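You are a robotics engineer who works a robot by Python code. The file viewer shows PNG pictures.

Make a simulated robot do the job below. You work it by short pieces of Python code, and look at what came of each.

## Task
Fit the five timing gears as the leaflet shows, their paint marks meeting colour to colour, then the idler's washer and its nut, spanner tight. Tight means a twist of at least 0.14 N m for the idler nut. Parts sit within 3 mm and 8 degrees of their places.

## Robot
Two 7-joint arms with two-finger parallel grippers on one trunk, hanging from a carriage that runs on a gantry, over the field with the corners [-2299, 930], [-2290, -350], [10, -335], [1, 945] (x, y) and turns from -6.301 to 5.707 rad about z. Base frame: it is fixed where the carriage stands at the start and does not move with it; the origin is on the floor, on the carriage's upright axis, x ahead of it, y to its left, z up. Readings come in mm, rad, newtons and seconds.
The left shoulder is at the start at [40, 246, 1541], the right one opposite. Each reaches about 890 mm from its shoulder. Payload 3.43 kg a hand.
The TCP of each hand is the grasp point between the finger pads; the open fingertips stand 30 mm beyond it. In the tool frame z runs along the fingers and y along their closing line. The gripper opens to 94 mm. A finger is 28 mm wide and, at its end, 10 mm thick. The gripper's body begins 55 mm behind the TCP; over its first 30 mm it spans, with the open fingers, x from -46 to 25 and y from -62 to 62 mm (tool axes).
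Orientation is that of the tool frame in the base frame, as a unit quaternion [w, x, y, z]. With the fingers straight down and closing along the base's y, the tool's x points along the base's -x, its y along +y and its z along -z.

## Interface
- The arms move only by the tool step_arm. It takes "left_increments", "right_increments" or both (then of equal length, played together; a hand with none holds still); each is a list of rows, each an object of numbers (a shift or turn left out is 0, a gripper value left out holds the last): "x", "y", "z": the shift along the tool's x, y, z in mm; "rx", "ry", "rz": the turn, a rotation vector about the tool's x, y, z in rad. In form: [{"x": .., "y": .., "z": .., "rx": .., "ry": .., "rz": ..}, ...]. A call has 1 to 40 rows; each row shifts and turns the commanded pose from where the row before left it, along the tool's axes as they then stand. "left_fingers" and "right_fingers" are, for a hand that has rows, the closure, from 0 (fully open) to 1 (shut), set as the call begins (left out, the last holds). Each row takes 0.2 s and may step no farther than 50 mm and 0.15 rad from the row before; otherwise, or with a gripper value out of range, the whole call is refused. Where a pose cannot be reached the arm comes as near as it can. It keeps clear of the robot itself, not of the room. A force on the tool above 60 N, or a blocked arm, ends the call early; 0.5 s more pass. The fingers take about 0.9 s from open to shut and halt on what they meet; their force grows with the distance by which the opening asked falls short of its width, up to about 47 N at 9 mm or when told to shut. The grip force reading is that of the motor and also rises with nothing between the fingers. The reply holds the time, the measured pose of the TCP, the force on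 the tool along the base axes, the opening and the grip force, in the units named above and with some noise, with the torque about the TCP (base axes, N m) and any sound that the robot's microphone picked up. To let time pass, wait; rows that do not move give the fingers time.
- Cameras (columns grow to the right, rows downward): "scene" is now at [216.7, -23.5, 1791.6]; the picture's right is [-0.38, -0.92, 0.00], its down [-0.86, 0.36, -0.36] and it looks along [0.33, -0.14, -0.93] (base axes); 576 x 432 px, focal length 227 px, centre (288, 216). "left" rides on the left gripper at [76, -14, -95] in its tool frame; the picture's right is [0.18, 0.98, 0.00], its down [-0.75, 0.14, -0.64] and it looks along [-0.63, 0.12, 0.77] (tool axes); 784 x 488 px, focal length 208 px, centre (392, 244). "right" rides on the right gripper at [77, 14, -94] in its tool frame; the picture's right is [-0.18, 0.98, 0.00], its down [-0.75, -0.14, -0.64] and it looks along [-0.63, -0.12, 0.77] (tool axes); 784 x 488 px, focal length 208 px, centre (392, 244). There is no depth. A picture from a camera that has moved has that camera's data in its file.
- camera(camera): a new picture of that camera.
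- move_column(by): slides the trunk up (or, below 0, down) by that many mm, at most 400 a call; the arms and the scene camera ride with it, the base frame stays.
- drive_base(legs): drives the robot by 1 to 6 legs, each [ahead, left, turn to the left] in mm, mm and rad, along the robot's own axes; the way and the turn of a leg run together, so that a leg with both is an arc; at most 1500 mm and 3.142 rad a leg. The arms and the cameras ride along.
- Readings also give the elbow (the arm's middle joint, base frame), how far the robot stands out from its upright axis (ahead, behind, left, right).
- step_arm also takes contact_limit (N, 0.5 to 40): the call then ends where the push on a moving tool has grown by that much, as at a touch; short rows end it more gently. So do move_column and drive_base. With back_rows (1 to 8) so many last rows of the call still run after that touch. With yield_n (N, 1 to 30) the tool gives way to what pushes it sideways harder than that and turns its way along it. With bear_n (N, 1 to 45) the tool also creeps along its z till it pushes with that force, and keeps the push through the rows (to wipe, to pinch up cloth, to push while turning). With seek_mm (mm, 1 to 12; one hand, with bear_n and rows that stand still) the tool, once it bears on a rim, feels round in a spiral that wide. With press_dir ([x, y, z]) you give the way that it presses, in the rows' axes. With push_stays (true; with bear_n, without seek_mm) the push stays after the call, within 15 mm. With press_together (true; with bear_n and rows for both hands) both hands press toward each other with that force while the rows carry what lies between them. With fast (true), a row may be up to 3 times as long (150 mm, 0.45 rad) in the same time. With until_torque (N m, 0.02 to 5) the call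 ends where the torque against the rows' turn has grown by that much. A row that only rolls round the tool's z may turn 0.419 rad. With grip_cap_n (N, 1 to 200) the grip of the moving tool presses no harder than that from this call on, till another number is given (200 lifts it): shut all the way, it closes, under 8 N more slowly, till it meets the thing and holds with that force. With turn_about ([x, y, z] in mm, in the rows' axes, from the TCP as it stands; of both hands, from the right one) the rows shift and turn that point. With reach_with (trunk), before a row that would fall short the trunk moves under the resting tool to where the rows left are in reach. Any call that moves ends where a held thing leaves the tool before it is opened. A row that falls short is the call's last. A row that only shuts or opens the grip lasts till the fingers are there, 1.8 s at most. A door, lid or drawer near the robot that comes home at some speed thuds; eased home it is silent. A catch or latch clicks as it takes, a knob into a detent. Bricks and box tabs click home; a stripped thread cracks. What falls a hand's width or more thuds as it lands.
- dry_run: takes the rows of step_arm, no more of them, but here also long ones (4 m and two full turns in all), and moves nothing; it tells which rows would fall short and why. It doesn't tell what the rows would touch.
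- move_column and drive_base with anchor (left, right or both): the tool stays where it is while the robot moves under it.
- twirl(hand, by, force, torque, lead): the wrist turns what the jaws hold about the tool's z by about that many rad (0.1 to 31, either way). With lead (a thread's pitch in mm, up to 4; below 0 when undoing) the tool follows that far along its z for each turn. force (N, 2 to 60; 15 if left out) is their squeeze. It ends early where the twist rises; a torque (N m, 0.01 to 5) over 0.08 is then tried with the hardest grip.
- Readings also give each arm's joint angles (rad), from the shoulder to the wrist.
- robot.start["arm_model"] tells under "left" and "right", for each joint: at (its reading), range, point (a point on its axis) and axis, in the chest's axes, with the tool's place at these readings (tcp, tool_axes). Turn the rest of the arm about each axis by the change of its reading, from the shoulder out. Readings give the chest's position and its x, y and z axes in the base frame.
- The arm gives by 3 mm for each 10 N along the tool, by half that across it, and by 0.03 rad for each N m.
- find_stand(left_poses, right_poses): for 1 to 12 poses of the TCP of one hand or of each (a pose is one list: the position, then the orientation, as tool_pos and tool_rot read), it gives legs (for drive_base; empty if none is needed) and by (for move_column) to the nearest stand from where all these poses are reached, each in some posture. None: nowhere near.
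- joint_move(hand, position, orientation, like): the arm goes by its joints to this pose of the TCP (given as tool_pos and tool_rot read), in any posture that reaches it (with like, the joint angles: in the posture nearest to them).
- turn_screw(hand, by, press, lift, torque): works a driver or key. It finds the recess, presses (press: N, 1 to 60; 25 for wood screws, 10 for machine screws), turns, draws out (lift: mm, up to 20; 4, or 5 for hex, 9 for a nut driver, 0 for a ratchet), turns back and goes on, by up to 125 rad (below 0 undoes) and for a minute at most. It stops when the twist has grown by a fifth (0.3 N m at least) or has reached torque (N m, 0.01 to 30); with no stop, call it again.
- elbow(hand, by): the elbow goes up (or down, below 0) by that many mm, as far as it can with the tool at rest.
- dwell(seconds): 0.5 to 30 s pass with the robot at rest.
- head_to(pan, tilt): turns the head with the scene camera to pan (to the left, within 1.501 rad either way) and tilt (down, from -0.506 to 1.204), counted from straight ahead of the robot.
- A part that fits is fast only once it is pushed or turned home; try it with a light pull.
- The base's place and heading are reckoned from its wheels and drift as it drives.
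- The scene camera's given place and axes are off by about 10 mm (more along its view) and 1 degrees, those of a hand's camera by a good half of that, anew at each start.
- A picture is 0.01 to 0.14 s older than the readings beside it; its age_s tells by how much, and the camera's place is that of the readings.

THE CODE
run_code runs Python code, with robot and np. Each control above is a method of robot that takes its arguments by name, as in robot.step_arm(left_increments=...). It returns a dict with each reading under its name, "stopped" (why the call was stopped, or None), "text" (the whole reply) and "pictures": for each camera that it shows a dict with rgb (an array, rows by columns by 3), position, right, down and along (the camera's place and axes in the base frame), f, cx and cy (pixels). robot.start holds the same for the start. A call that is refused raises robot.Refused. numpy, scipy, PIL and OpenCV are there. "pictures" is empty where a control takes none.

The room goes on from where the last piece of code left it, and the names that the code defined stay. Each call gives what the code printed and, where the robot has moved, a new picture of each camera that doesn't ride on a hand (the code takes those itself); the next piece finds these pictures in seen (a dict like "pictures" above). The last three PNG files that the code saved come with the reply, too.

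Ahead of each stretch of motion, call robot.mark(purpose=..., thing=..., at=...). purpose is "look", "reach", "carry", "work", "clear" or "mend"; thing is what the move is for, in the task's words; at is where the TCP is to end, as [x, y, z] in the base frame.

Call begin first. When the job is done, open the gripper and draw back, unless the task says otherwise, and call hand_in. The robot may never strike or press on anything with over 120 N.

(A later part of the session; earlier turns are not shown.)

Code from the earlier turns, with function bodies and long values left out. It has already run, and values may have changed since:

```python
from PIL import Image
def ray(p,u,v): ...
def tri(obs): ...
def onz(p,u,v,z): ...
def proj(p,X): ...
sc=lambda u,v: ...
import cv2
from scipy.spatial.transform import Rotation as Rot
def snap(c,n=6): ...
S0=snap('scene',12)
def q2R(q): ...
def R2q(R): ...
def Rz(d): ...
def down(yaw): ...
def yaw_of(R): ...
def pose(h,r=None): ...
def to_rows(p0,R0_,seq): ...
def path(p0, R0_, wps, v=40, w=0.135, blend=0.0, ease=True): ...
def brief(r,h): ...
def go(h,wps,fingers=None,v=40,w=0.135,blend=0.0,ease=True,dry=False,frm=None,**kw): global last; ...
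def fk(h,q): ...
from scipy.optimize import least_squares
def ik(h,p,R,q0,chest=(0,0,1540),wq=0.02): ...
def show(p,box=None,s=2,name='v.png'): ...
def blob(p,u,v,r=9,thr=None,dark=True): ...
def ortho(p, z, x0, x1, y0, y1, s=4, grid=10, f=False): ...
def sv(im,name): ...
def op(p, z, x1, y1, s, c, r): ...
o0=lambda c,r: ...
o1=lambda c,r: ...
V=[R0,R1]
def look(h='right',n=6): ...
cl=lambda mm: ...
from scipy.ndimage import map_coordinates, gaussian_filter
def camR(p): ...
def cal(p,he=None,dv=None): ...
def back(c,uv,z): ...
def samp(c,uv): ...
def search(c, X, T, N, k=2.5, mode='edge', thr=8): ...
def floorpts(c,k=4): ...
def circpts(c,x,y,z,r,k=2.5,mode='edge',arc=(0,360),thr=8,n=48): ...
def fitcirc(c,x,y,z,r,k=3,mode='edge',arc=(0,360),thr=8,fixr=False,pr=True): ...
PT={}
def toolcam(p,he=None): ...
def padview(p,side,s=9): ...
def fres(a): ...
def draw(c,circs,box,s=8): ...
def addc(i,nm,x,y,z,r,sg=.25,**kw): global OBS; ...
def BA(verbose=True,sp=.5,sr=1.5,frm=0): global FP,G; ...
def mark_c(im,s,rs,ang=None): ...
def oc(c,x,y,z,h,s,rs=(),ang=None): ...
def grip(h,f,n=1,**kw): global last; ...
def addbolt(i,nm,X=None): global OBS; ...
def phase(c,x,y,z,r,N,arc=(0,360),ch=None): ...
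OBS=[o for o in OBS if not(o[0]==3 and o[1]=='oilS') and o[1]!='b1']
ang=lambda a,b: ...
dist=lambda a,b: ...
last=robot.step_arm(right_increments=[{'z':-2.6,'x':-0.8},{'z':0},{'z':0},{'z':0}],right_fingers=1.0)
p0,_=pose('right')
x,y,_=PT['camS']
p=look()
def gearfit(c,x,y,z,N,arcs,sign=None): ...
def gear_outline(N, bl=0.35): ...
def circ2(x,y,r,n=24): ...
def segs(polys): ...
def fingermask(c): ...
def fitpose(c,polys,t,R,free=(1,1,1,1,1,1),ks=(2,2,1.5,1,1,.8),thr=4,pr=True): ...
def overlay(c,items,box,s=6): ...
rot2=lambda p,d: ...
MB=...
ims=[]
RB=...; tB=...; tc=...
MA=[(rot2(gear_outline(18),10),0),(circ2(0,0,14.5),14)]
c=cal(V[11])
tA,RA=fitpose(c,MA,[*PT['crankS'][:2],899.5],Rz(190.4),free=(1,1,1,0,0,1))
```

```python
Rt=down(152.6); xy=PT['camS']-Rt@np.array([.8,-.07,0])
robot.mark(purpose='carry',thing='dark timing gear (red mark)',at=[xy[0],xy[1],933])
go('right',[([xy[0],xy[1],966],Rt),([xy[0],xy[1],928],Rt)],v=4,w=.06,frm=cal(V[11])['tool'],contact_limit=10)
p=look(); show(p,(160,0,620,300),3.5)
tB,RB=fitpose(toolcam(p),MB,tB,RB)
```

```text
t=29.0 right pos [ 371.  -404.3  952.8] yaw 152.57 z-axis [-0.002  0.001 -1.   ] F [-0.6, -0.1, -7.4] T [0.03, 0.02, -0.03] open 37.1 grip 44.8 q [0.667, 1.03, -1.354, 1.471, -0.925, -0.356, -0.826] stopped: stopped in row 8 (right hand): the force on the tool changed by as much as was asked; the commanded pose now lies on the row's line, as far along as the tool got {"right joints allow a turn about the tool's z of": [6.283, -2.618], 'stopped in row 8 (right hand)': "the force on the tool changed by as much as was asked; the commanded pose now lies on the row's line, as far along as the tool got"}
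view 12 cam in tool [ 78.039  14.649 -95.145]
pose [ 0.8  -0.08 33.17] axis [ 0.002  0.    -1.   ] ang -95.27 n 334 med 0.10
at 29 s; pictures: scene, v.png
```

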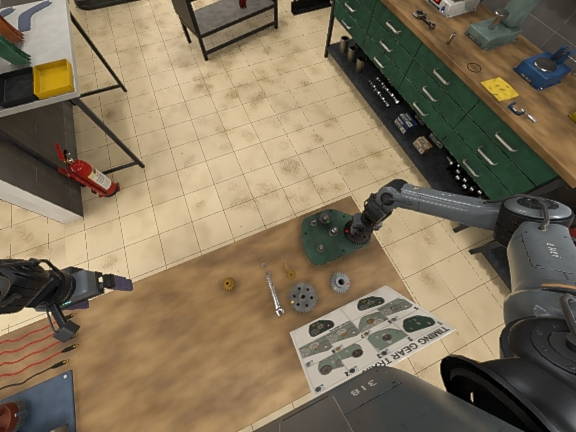

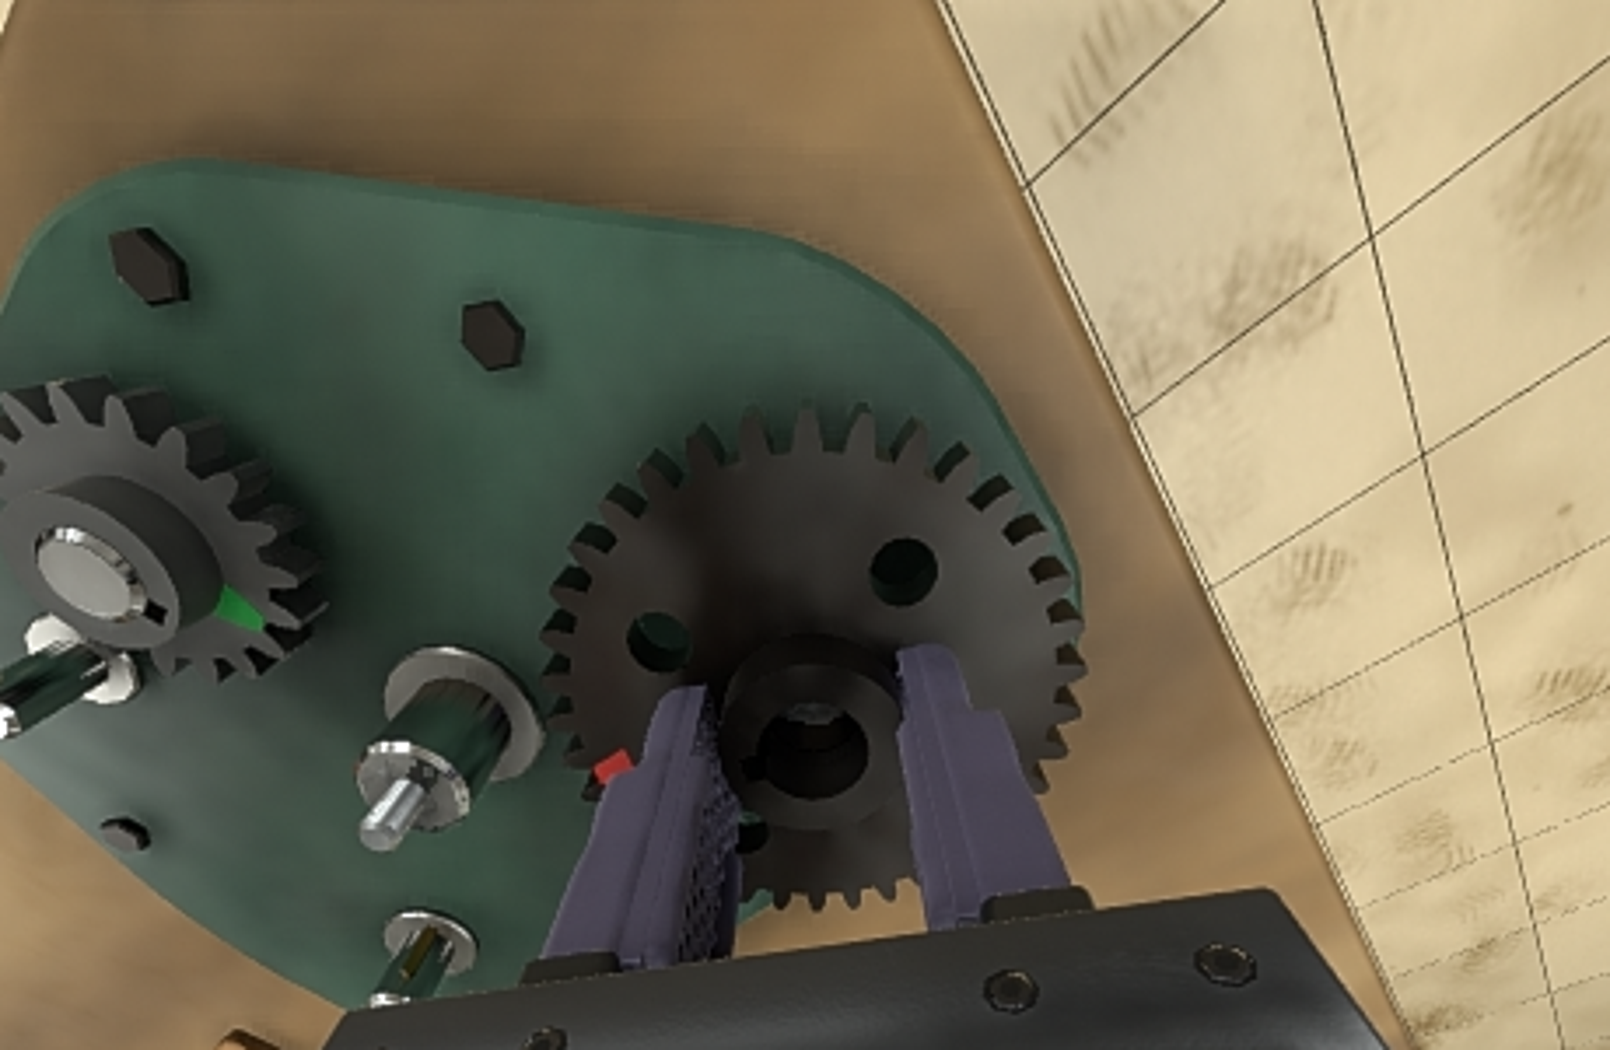

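```python
p0,R_=pose('right'); Rt=Rz(-3.8)@R_
go('right',[(p0+[0.2,0.2,0],Rt),([p0[0]+.3,p0[1]+.2,928],Rt)],v=4,w=.035,contact_limit=12)
p=look(); show(p,(160,0,620,300),3.5)
tB,RB=fitpose(toolcam(p),MB,tB,RB)
```

```text
t=31.6 right pos [ 370.9 -404.7  934. ] yaw 149.15 z-axis [-0.004  0.001 -1.   ] F [-3.4, -2.7, -4.6] T [-0.01, 0.03, 0.0] open 37.1 grip 44.7 q [0.644, 0.988, -1.353, 1.401, -0.897, -0.353, -0.799] stopped: stopped in row 10 (right hand): the force on the tool changed by as much as was asked; the commanded pose now lies on the row's line, as far along as the tool got {"right joints allow a turn about the tool's z of": [6.283, -2.443], 'stopped in row 10 (right hand)': "the force on the tool changed by as much as was asked; the commanded pose now lies on the row's line, as far along as the tool got"}
view 13 cam in tool [ 76.819  13.285 -94.583]
pose [ 0.86 -0.08 33.15] axis [-0.006 -0.002 -1.   ] ang -95.07 n 339 med 0.10
at 32 s; pictures: scene, v.png
```

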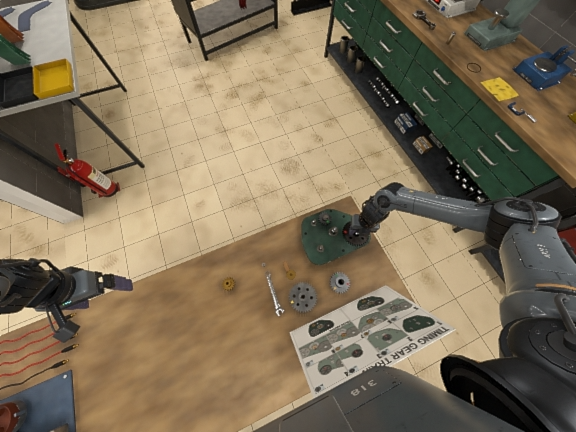

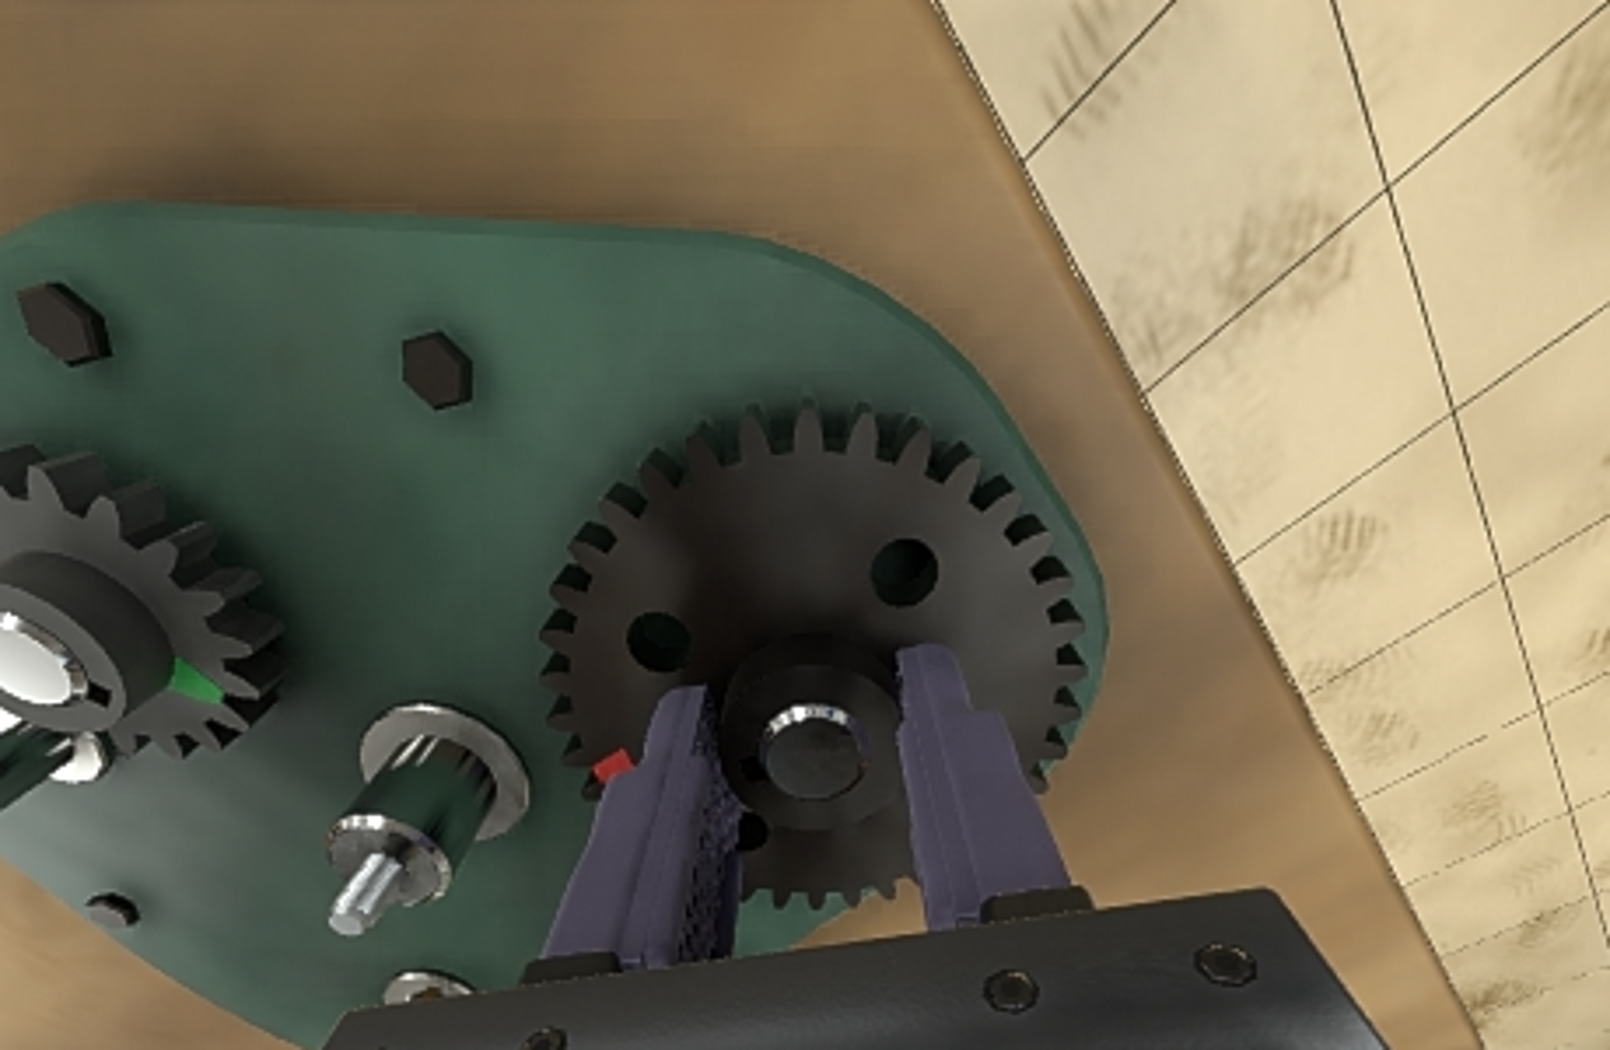

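```python
c=cal(V[7])
hc=back(c,[o[2] for o in OBS if o[1]=='hubC'][0],884.3)[0]; mk=back(c,[90,242.5],870.3)[0]; a0=np.degrees(np.arctan2(*(mk-hc)[1::-1])); print(hc,a0)
MC=[(rot2(gear_outline(36),5),0),(circ2(0,0,8),14),(circ2(0,0,17),14)]+[(circ2(34*np.cos(a),34*np.sin(a),6.2),0) for a in np.radians(np.arange(30,360,60))]
tC,RC=fitpose(c,MC,hc-[0,0,14],Rz(a0),free=(1,1,1,0,0,1))
V[10]['fl']=floorpts(cal(V[10]),2); addbolt(10,'b4'); addc(10,'hubD',*back(cal(V[10]),[160+233/3.5,908/3.5],891)[0],12.5,mode='up'); BA(False,sp=.7)
c2=cal(V[10]); mk=back(c2,[160+199/3.5,742/3.5],870.3)[0]; a0=np.degrees(np.arctan2(*(mk-PT['hubD'])[1::-1])); print(a0)
MD=[(gear_outline(26),0),(circ2(0,0,12.5),PT['hubD'][2]-870.3)]
tD,RD=fitpose(c2,MD[:1],[*PT['hubD'][:2],870.3],Rz(a0),free=(1,1,1,0,0,1))
sv(overlay(c,[(MC,tC,RC),(MD,tD,RD)],(50,175,330,285),5.5),'a.png'); sv(overlay(c2,[(MD,tD,RD)],(175,180,305,290),8),'b.png')
```

```text
[228.888 -95.54  884.3  ] 92.0084262967637
pose [229.3  -96.25 870.71] axis [0. 0. 1.] ang 91.49 n 513 med 0.11
10 b4 [ 325.61 -321.67  887.17] 114
10 hubD circle z=891.0 [ 219.38 -254.45   12.39] n 48 med 0.09
HE [-0.93 -0.06 -9.1  -2.59  4.75  5.31 -0.04] sd [0.35 0.17 1.06 0.51 0.52 1.44 0.05] G [ 327.01 -112.57  276.5     6.9 ] FP [ 13.679 -13.269  30.136   0.66 ]
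{'b2': [505.27, -355.85, 886.83], 'b3': [460.64, -396.16, 887.77], 'b4': [326.95, -321.96, 886.91], 'camS': [372.53, -404.55, 887.37], 'crankS': [480.89, -313.06, 887.36], 'hubA': [474.39, -115.55, 885.2], 'hubB': [284.53, -387.17, 884.05], 'hubD': [219.76, -253.35, 890.08], 'idlerS': [415.64, -321.27, 887.33], 'oilS': [483.41, -262.03, 887.31], 'oilT': [483.34, -262.05, 917.06], 'pumpS': [371.38, -239.43, 887.44], 'pumpT': [371.34, -239.46, 916.92]}
0.6382649605043416
pose [ 220.81 -254.83  871.41] axis [0. 0. 1.] ang 1.12 n 215 med 0.10
at 32 s; pictures: a.png, b.png
```

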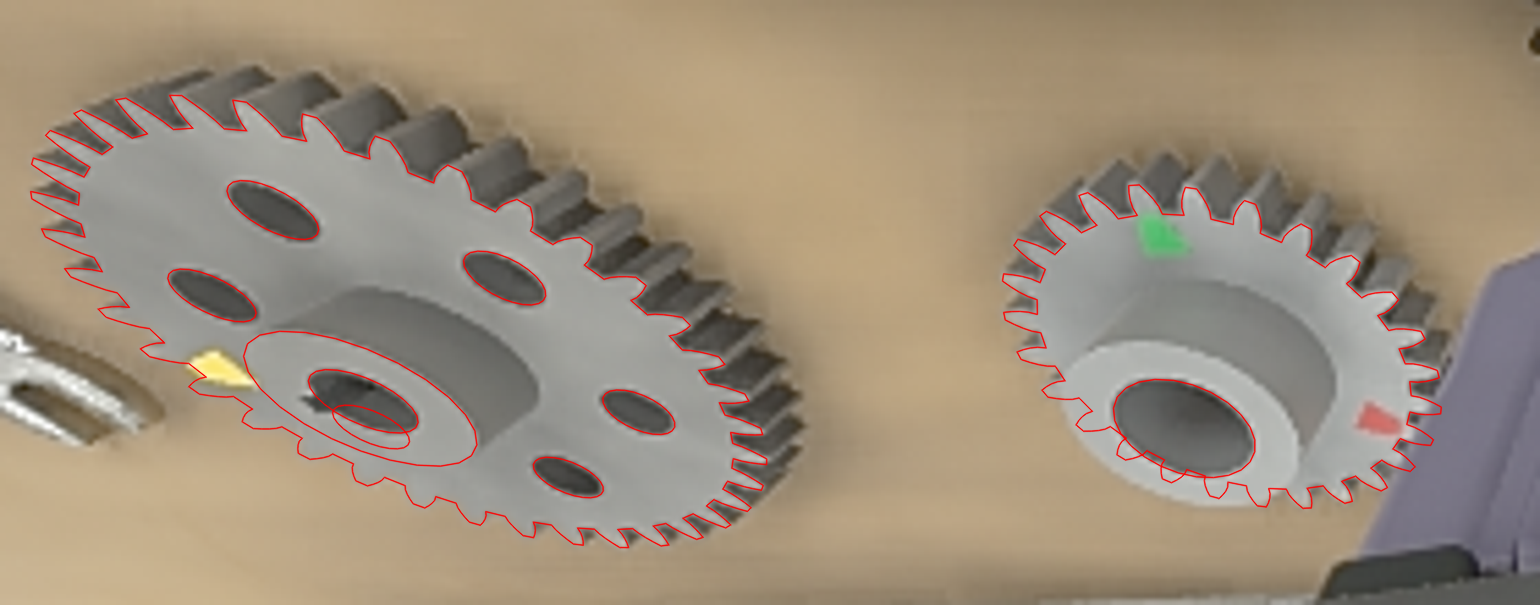

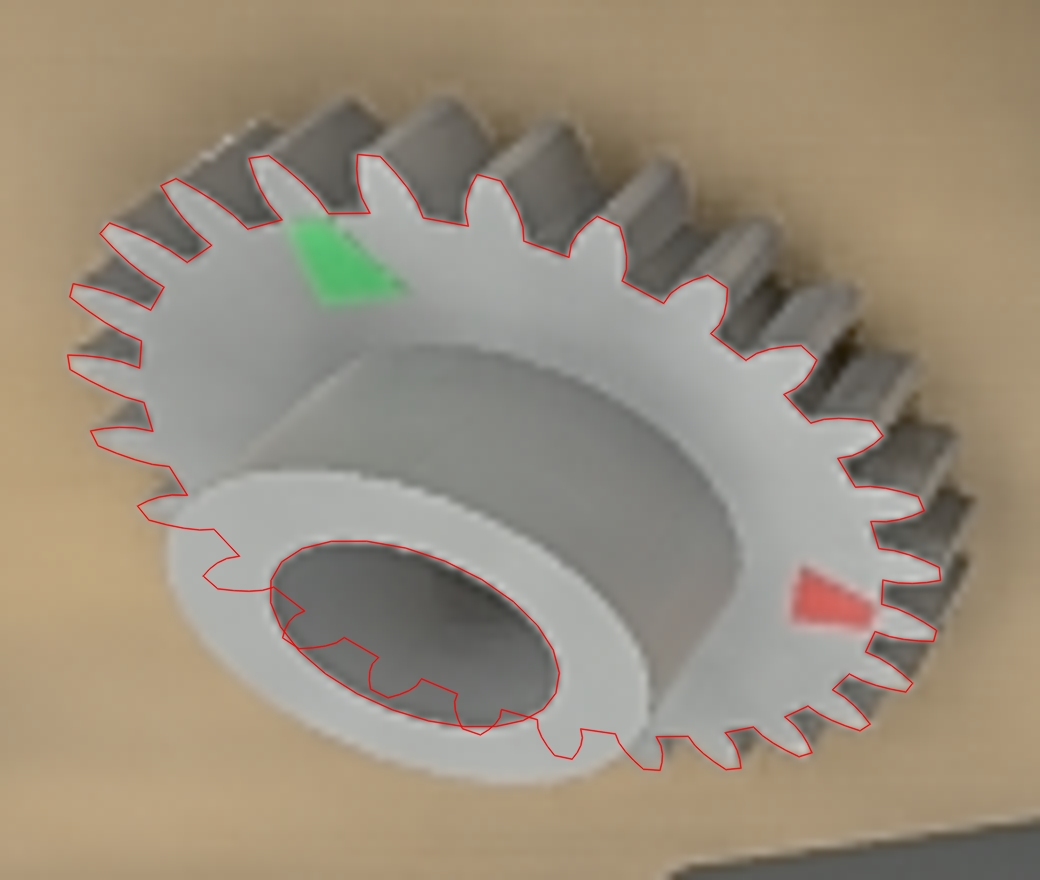

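```python
o,d=ray(S0,200+1278/5,180+745/5); print('leaflet top corner',o+d*(-409-o[1])/d[1])
p0,R_=pose('right')
wps=[(p0+[0,0,50],R_),([310,-290,1000],down(185)),([236,-115,985],down(238)),([229.3,-96.2,945],down(245))]
r=go('right',wps,v=32,blend=.8,dry=True)
if 'fall short' not in r['text']:
    robot.mark(purpose='clear',thing='dark timing gear (red mark)',at=(p0+[0,0,50]).tolist())
    grip('right',cl(54))
    robot.mark(purpose='reach',thing='big grey timing gear (yellow mark)',at=[229.3,-96.2,903])
    go('right',wps,v=32,blend=.8)
    p=look(); show(p); print(last['right_elbow'])
    tC,RC=fitpose(cal(p),MC,tC,RC,free=(1,1,1,0,0,1),ks=(3,3,2,1.5,1,1,.8))
```

```text
leaflet top corner [  -8.346 -409.    1125.06 ]
17 every row is in reach
t=32.9 right pos [ 373.2 -404.2  933.1] yaw 149.15 z-axis [-0.003  0.003 -1.   ] F [-0.1, -0.1, -0.4] T [0.01, -0.01, 0.01] open 54.2 grip 0.0 q [0.644, 0.986, -1.353, 1.401, -0.897, -0.353, -0.799] stopped: None {'left_mean force': [-0.41, -0.13, 0.15], 'right_mean force': [-0.61, -0.31, -1.13], "right joints allow a turn about the tool's z of": [6.283, -2.443]}
t=36.7 right pos [231.6 -93.9 943.4] yaw -115.42 z-axis [ 0.    -0.004 -1.   ] F [0.0, 0.3, -0.4] T [-0.03, 0.03, 0.01] open 54.2 grip 0.0 q [0.698, 0.49, -1.705, 1.756, -1.087, -0.843, -1.595] stopped: None {"right joints allow a turn about the tool's z of": [6.283, -1.92]}
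view 14 cam in tool [ 75.282  13.319 -94.858]
[239.1, -379.4, 1299.0]
pose [230.32 -94.97 870.69] axis [0. 0. 1.] ang 91.48 n 462 med 0.10
at 37 s; pictures: scene, v.png
```

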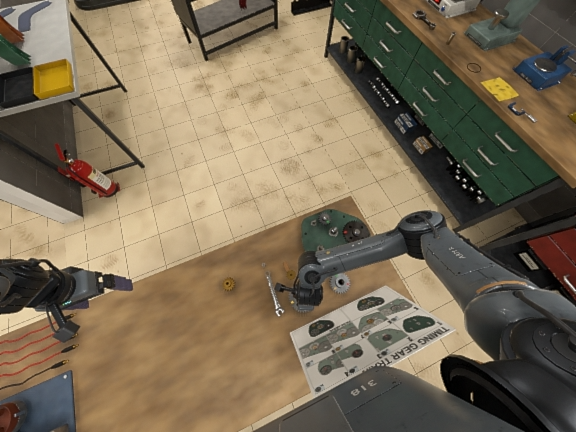

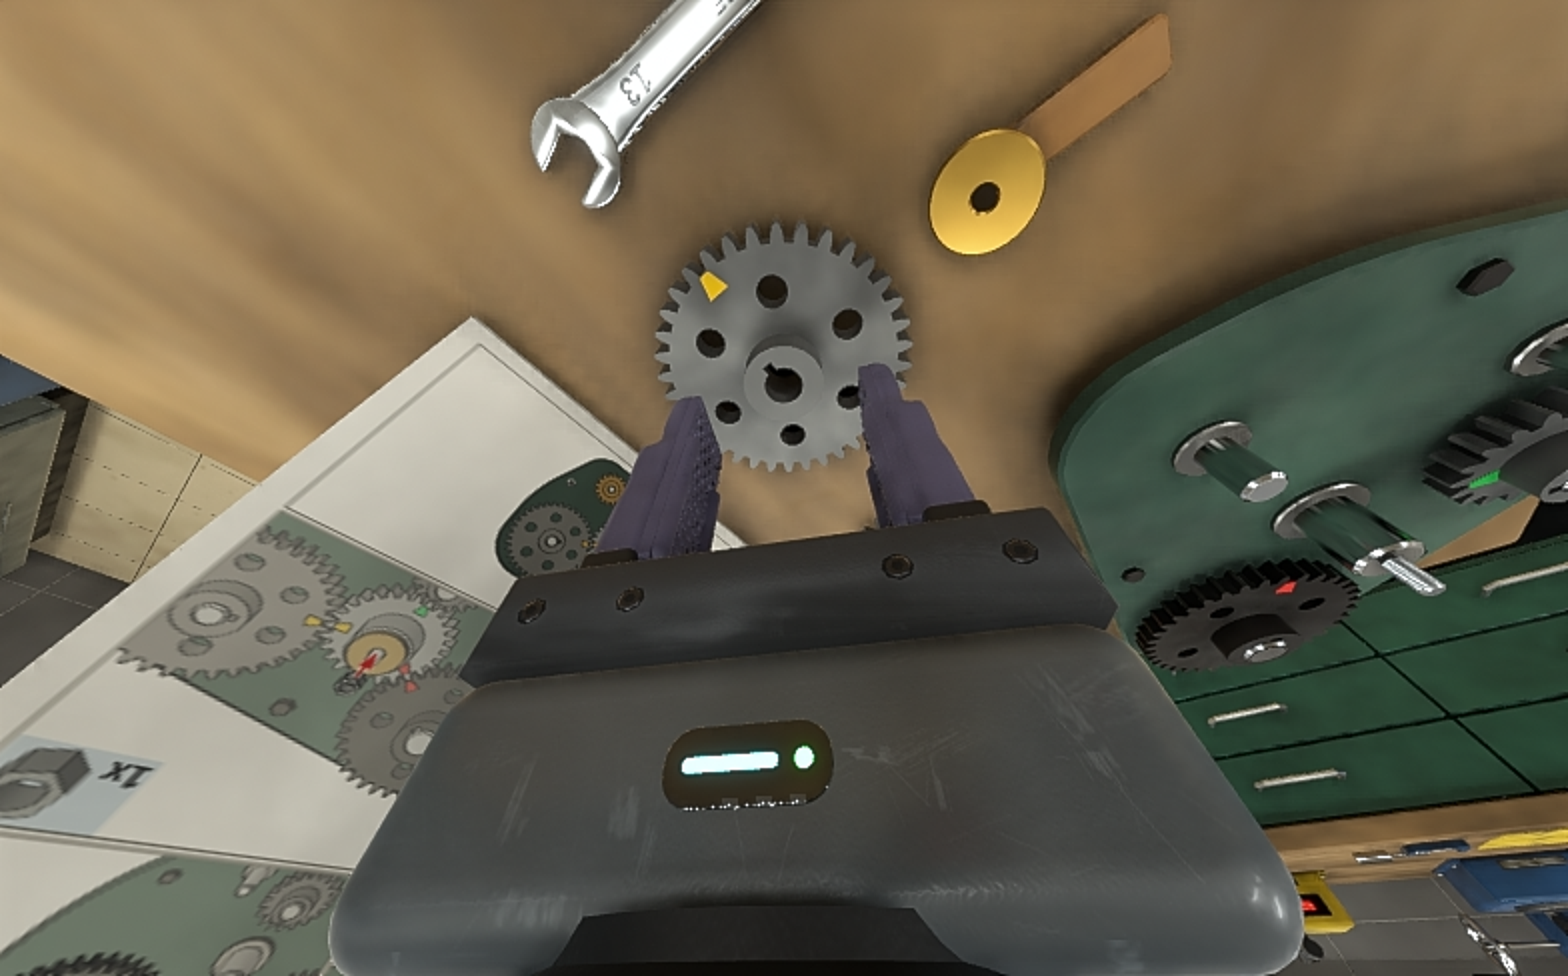

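```python
go('right',[(tC+[0,0,33],down(244.6))],v=14,frm=cal(V[14])['tool'])
if not last['stopped'] and abs(last['right_force'][2])<4:
    grip('right',1.0)
p=look(); t,R_=cal(p)['tool']; tCh,RCh=fitpose(toolcam(p),MC,[0,0,33],R_.T@RC,ks=(3,3,2,1.5,1,1,.8))
sv(np.vstack([np.hstack([oc(cal(V[i]),*PT['pumpS'][:2],z,17.5,10,[7.7,10.5],[ang('pumpS','idlerS')]) for i in (2,7,11,12)]) for z in (887.4,906)]),'b.png')
```

```text
t=38.2 right pos [228.2 -96.4 904.3] yaw -115.58 z-axis [ 0.    -0.004 -1.   ] F [-0.6, 0.2, -0.2] T [0.0, -0.02, -0.02] open 54.2 grip 0.0 q [0.67, 0.468, -1.758, 1.637, -0.923, -0.819, -1.731] stopped: None {"right joints allow a turn about the tool's z of": [6.283, -1.745]}
t=38.9 right pos [228.3 -96.5 904. ] yaw -115.58 z-axis [ 0.    -0.004 -1.   ] F [-0.6, -0.3, 0.3] T [0.01, -0.02, 0.04] open 33.0 grip 47.2 q [0.67, 0.468, -1.758, 1.637, -0.923, -0.819, -1.733] stopped: None {'left_mean force': [0.2, -0.17, 0.12], 'right_mean force': [0.13, 0.1, 0.06], "right joints allow a turn about the tool's z of": [6.283, -1.745]}
view 15 cam in tool [ 78.788  14.332 -94.469]
pose [-0.13 -0.1  33.83] axis [-0.005  0.003 -1.   ] ang -26.92 n 386 med 0.10
at 39 s; pictures: scene, b.png
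```

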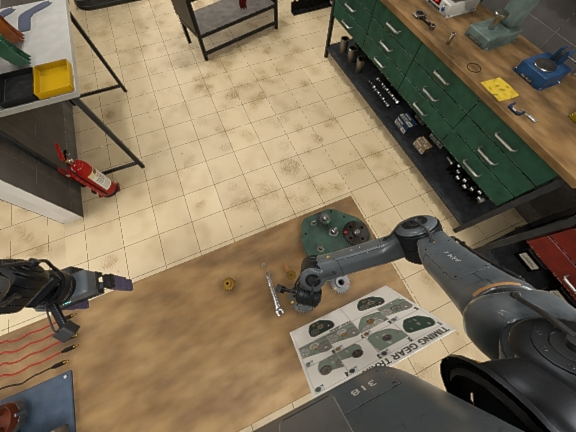

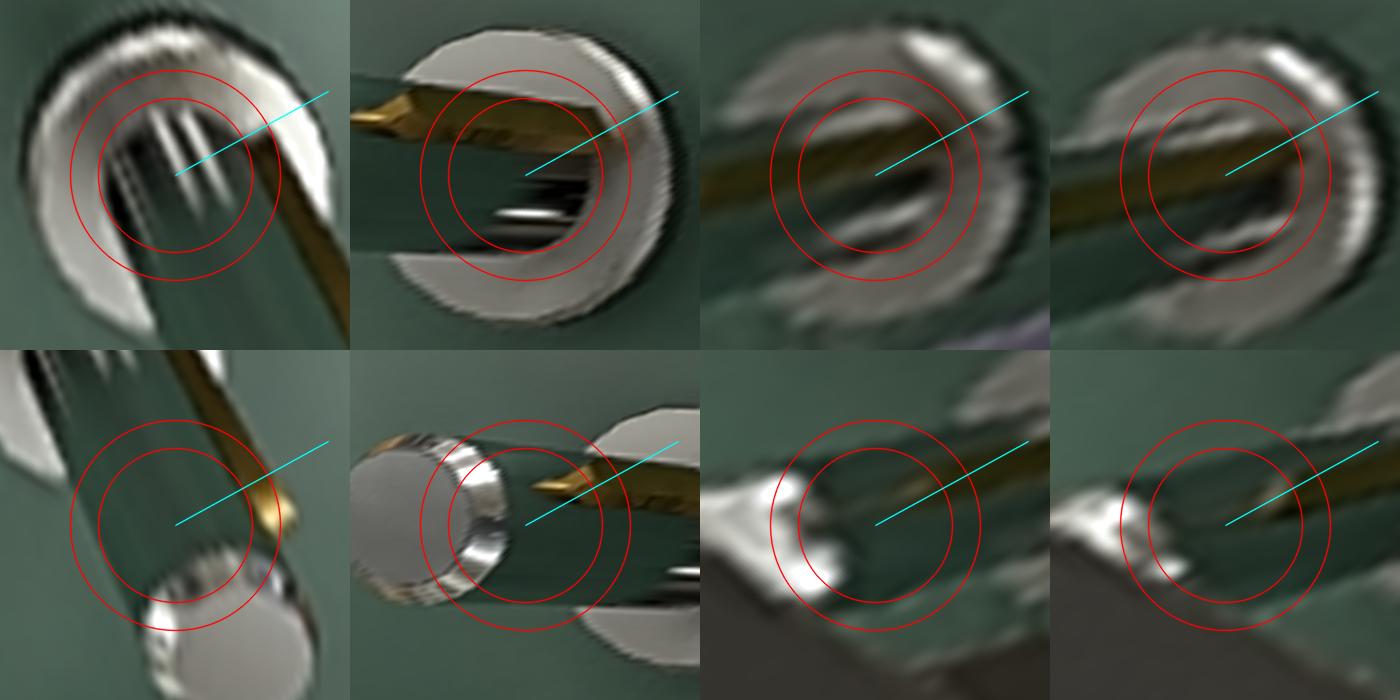

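```python
p0,_=pose('right'); x,y,_=PT['pumpS']
robot.mark(purpose='carry',thing='big grey timing gear (yellow mark)',at=[x,y,934])
go('right',[(p0+[0,0,35],down(240)),(p0+[12,-12,80],down(205)),([x-25,y+25,995],down(120)),([x,y,971],down(92.1))],v=22,w=.14,blend=1.2)
p=look(); show(p,(160,0,620,300),3.5)
tCh,RCh=fitpose(toolcam(p),MC,tCh,RCh)
i=len(V)-1; V[i]['fl']=floorpts(cal(p),2); addbolt(i,'b3'); addbolt(i,'b4'); addc(i,'idlerS',*PT['idlerS'],19.3,k=3,mode='dn',arc=(60,300),sg=.4); addc(i,'oilT',*PT['oilT'],4.4,k=3,sg=.5)
BA(sp=.8,frm=i); print(cal(p)['tool'])
```

```text
t=43.9 right pos [ 373.4 -239.8  970.2] yaw 92.11 z-axis [-0.002  0.004 -1.   ] F [-0.4, -0.3, -8.2] T [-0.02, 0.0, -0.03] open 32.8 grip 46.9 q [0.553, 0.74, -1.117, 1.592, -1.213, -0.682, 0.51] stopped: None {"right joints allow a turn about the tool's z of": [2.793, -4.014]}
view 16 cam in tool [ 75.924  14.244 -96.006]
pose [-0.03 -0.1  33.96] axis [-0.017  0.003 -1.   ] ang -29.00 n 383 med 0.10
16 b4 [ 327.69 -322.91  886.91] 97
16 idlerS circle z=887.3 [ 415.55 -322.17   19.33] n 48 med 0.29
16 oilT circle z=917.1 [ 481.47 -263.82    5.78] n 45 med 0.20
HE [-1.05 -0.09 -8.95 -2.68  4.78  5.13 -0.04] sd [0.35 0.17 1.1  0.48 0.49 1.48 0.05] G [ 326.92 -112.71  276.44    7.07] FP [ 13.601 -13.331  30.201   0.635]
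16 dv [-0.24  0.73  1.29 -0.34  0.85  0.31] floor 151 0.04 {'b4': [0.11, -0.0], 'idlerS': [0.13, 0.0], 'oilT': [-0.69, 0.54]}
{'b2': [505.16, -355.92, 886.73], 'b3': [460.57, -396.23, 887.57], 'b4': [327.12, -322.15, 886.95], 'camS': [372.54, -404.54, 887.03], 'crankS': [480.78, -313.13, 887.01], 'hubA': [474.26, -115.66, 884.95], 'hubB': [284.84, -387.18, 884.26], 'hubD': [220.25, -253.83, 890.24], 'idlerS': [415.59, -321.36, 887.02], 'oilS': [483.24, -262.07, 886.93], 'oilT': [483.15, -262.09, 916.58], 'pumpS': [371.35, -239.44, 887.1], 'pumpT': [371.31, -239.47, 916.56]}
(array([ 373.156, -239.073,  971.486]), array([[ 0.039, -0.999, -0.003],
       [-0.999, -0.039,  0.004],
       [-0.004,  0.002, -1.   ]]))
at 44 s; pictures: scene, v.png
```

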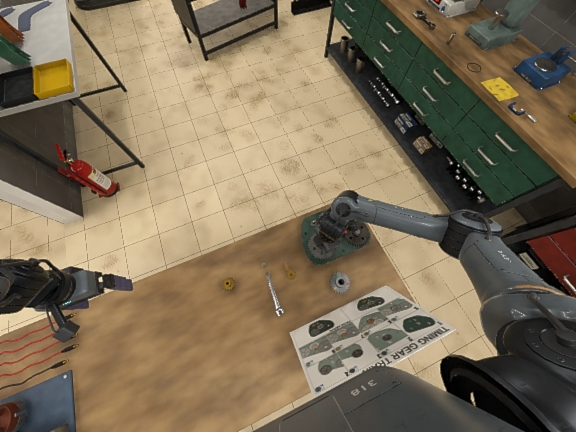

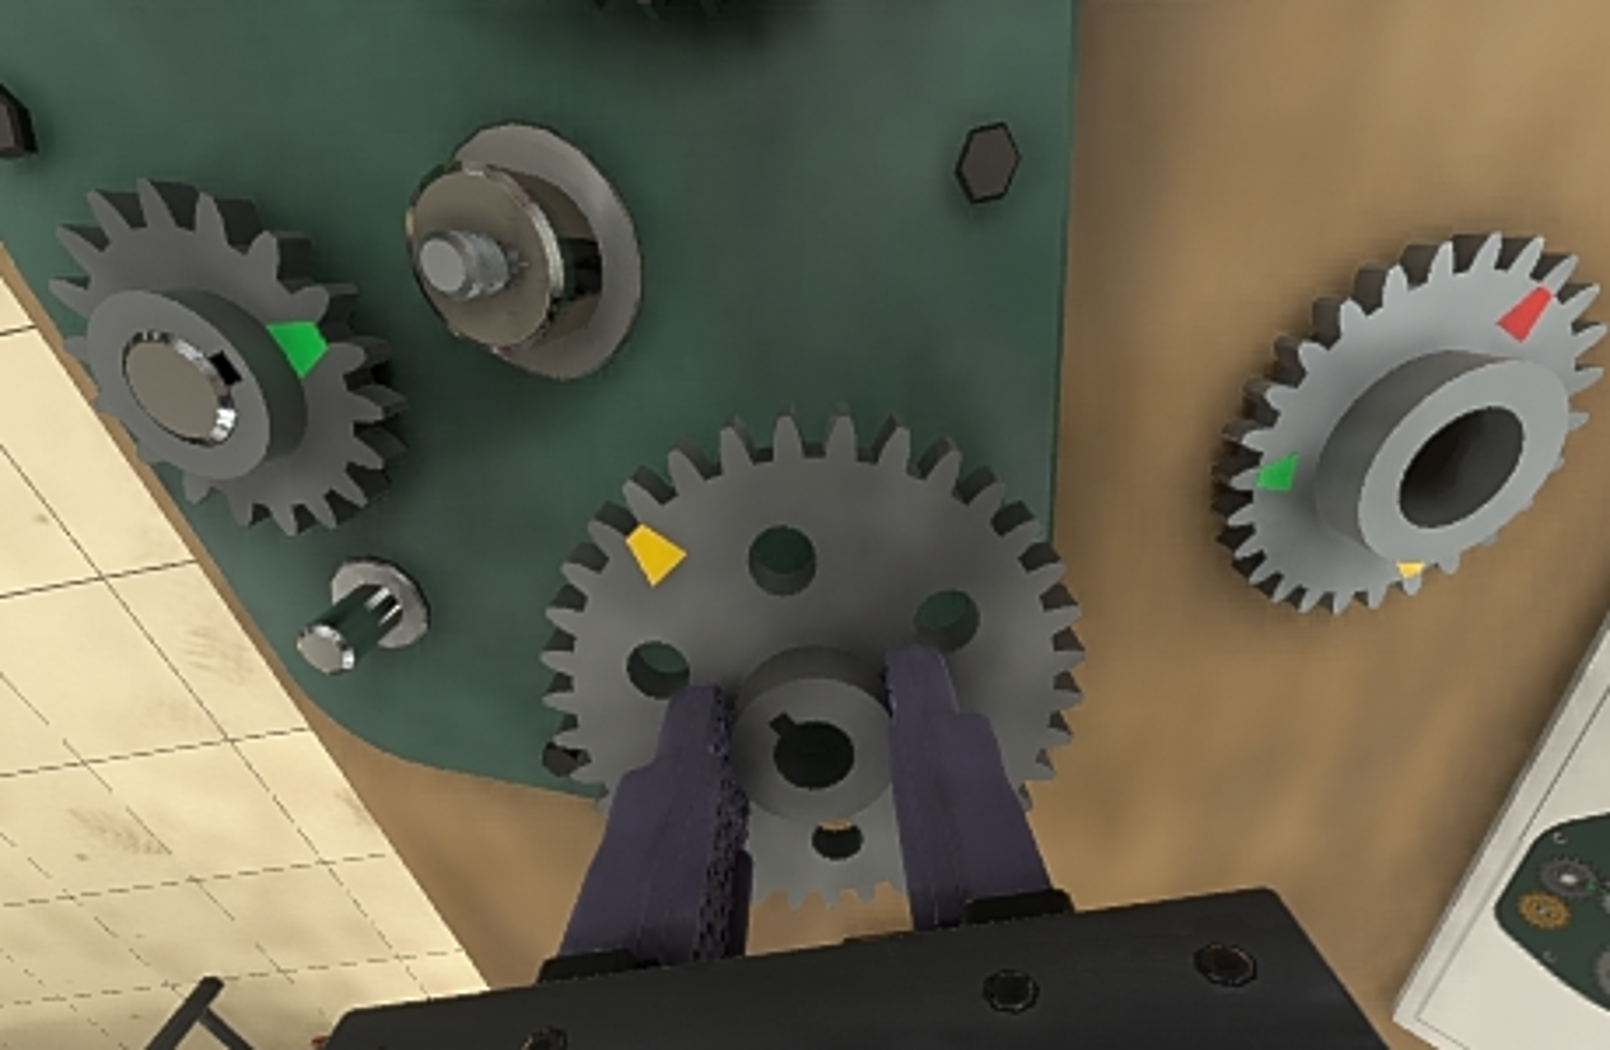

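```python
OBS=[o for o in OBS if not(o[0]==16 and o[1]=='oilT')]
addc(16,'hubD',*PT['hubD'],12.4,mode='up',k=3); addc(16,'oilS',*PT['oilS'],11.2,k=2,mode='dn',arc=(100,330),sg=.4)
addc(16,'idlerT',*PT['idlerS'][:2],921,11,k=3,sg=.5)
BA(sp=.8,frm=16)
def place_pose(th,Rh,xy,zface,a):
    Rt=Rz(a)@Rh.T; return np.array([xy[0],xy[1],zface])-Rt@th,Rt
pt,Rt=place_pose(tCh,RCh,PT['pumpS'],900.6,-60.8); print(pt)
go('right',[([pt[0],pt[1],967],Rt),(pt-[0,0,5],Rt)],v=4,w=.05,frm=cal(V[16])['tool'],contact_limit=12)
p=look(); show(p,(160,0,620,300),3.5)
tCh,RCh=fitpose(toolcam(p),MC,tCh,RCh)
```

```text
16 hubD circle z=890.2 [ 220.01 -253.72   12.51] n 48 med 0.10
16 oilS circle z=886.9 [ 483.63 -261.59   11.33] n 48 med 0.22
16 idlerT circle z=921.0 [ 415.49 -321.53   10.99] n 43 med 0.11
HE [-0.99 -0.08 -8.96 -2.66  4.76  5.19 -0.03] sd [0.34 0.17 1.1  0.48 0.49 1.48 0.05] G [ 326.95 -112.7   276.45    7.01] FP [ 13.642 -13.295  30.214   0.642]
16 dv [-0.32  0.63  0.77 -0.29  0.56  0.34] floor 151 0.04 {'b4': [0.11, 0.02], 'idlerS': [-0.07, 0.17], 'hubD': [0.02, 0.01], 'oilS': [-0.21, -0.15]}
{'b2': [505.2, -355.93, 886.72], 'b3': [460.59, -396.24, 887.59], 'b4': [327.22, -322.25, 887.21], 'camS': [372.57, -404.53, 887.12], 'crankS': [480.82, -313.14, 887.1], 'hubA': [474.31, -115.66, 885.03], 'hubB': [284.94, -387.17, 884.43], 'hubD': [220.63, -254.15, 890.58], 'idlerS': [415.55, -321.42, 887.09], 'oilS': [483.31, -262.06, 887.05], 'oilT': [483.24, -262.08, 916.78], 'pumpS': [371.37, -239.49, 887.18], 'pumpT': [371.34, -239.52, 916.63]}
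[ 371.363 -240.086  934.551]
t=47.3 right pos [ 370.4 -241.3  935.4] yaw 90.41 z-axis [ 0.001  0.013 -1.   ] F [1.0, -0.7, -7.0] T [-0.01, 0.0, -0.02] open 32.8 grip 46.6 q [0.517, 0.71, -1.14, 1.492, -1.08, -0.675, 0.417] stopped: stopped in row 13 (right hand): the force on the tool changed by as much as was asked; the commanded pose now lies on the row's line, as far along as the tool got {"right joints allow a turn about the tool's z of": [5.585, -4.014], 'stopped in row 13 (right hand)': "the force on the tool changed by as much as was asked; the commanded pose now lies on the row's line, as far along as the tool got"}
view 17 cam in tool [ 74.911  14.202 -94.081]
pose [-0.09 -0.09 34.05] axis [-0.014  0.001 -1.   ] ang -29.09 n 388 med 0.18
at 47 s; pictures: scene, v.png
```

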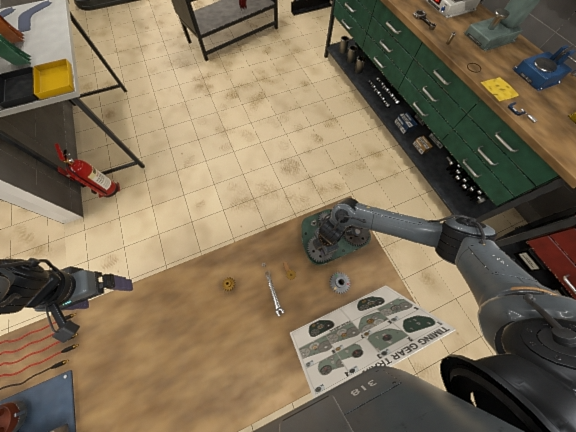

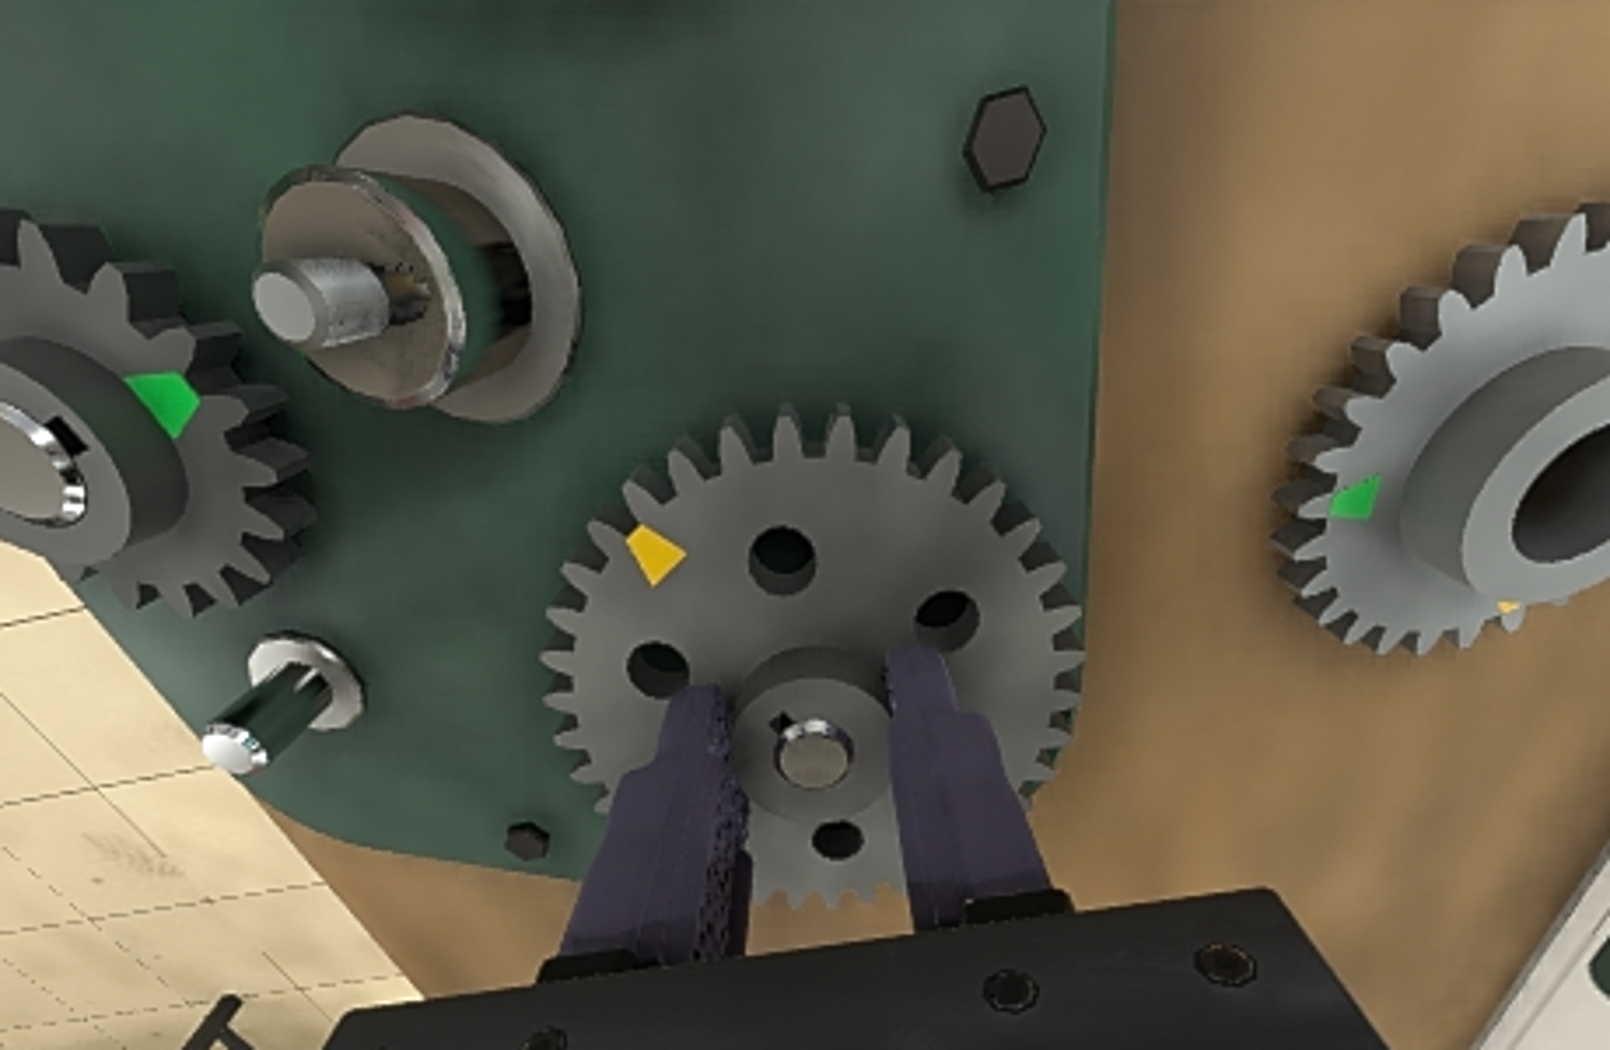

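```python
p0,R_=pose('right'); x,y,_=PT['hubD']
robot.mark(purpose='clear',thing='big grey timing gear (yellow mark)',at=(p0+[0,0,40]).tolist())
grip('right',cl(60))
robot.mark(purpose='reach',thing='idler gear',at=[x,y,904])
go('right',[(p0+[0,0,40],R_),([x+15,y,975],down(130)),([x,y,945],down(135))],v=28,blend=.8)
p=look(); show(p)
MD=[(gear_outline(26),0),(circ2(0,0,12.45),20),(circ2(0,0,21),20)]
tD,RD=fitpose(cal(p),MD,[x,y,870.7],RD,free=(1,1,1,0,0,1),ks=(3,3,2,1.5,1,1,.8))
```

```text
t=48.1 right pos [ 370.6 -241.1  935.4] yaw 90.41 z-axis [ 0.001  0.013 -1.   ] F [0.2, -0.2, 0.4] T [0.01, 0.0, 0.01] open 59.6 grip 0.1 q [0.517, 0.71, -1.14, 1.492, -1.079, -0.675, 0.417] stopped: None {'left_mean force': [0.3, -0.04, 0.19], 'right_mean force': [0.33, 0.1, -1.84], "right joints allow a turn about the tool's z of": [5.585, -4.014]}
t=50.5 right pos [ 221.8 -253.8  945.6] yaw 134.82 z-axis [-0.002  0.001 -1.   ] F [0.5, 0.4, -0.2] T [-0.02, 0.0, -0.01] open 59.6 grip 0.1 q [0.365, 0.963, -1.332, 1.908, -0.873, -0.806, -0.236] stopped: None {"right joints allow a turn about the tool's z of": [6.109, -2.967]}
view 18 cam in tool [ 75.953  13.271 -93.93 ]
pose [ 220.02 -255.9   871.89] axis [0. 0. 1.] ang 1.07 n 286 med 0.10
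at 50 s; pictures: scene, v.png
```

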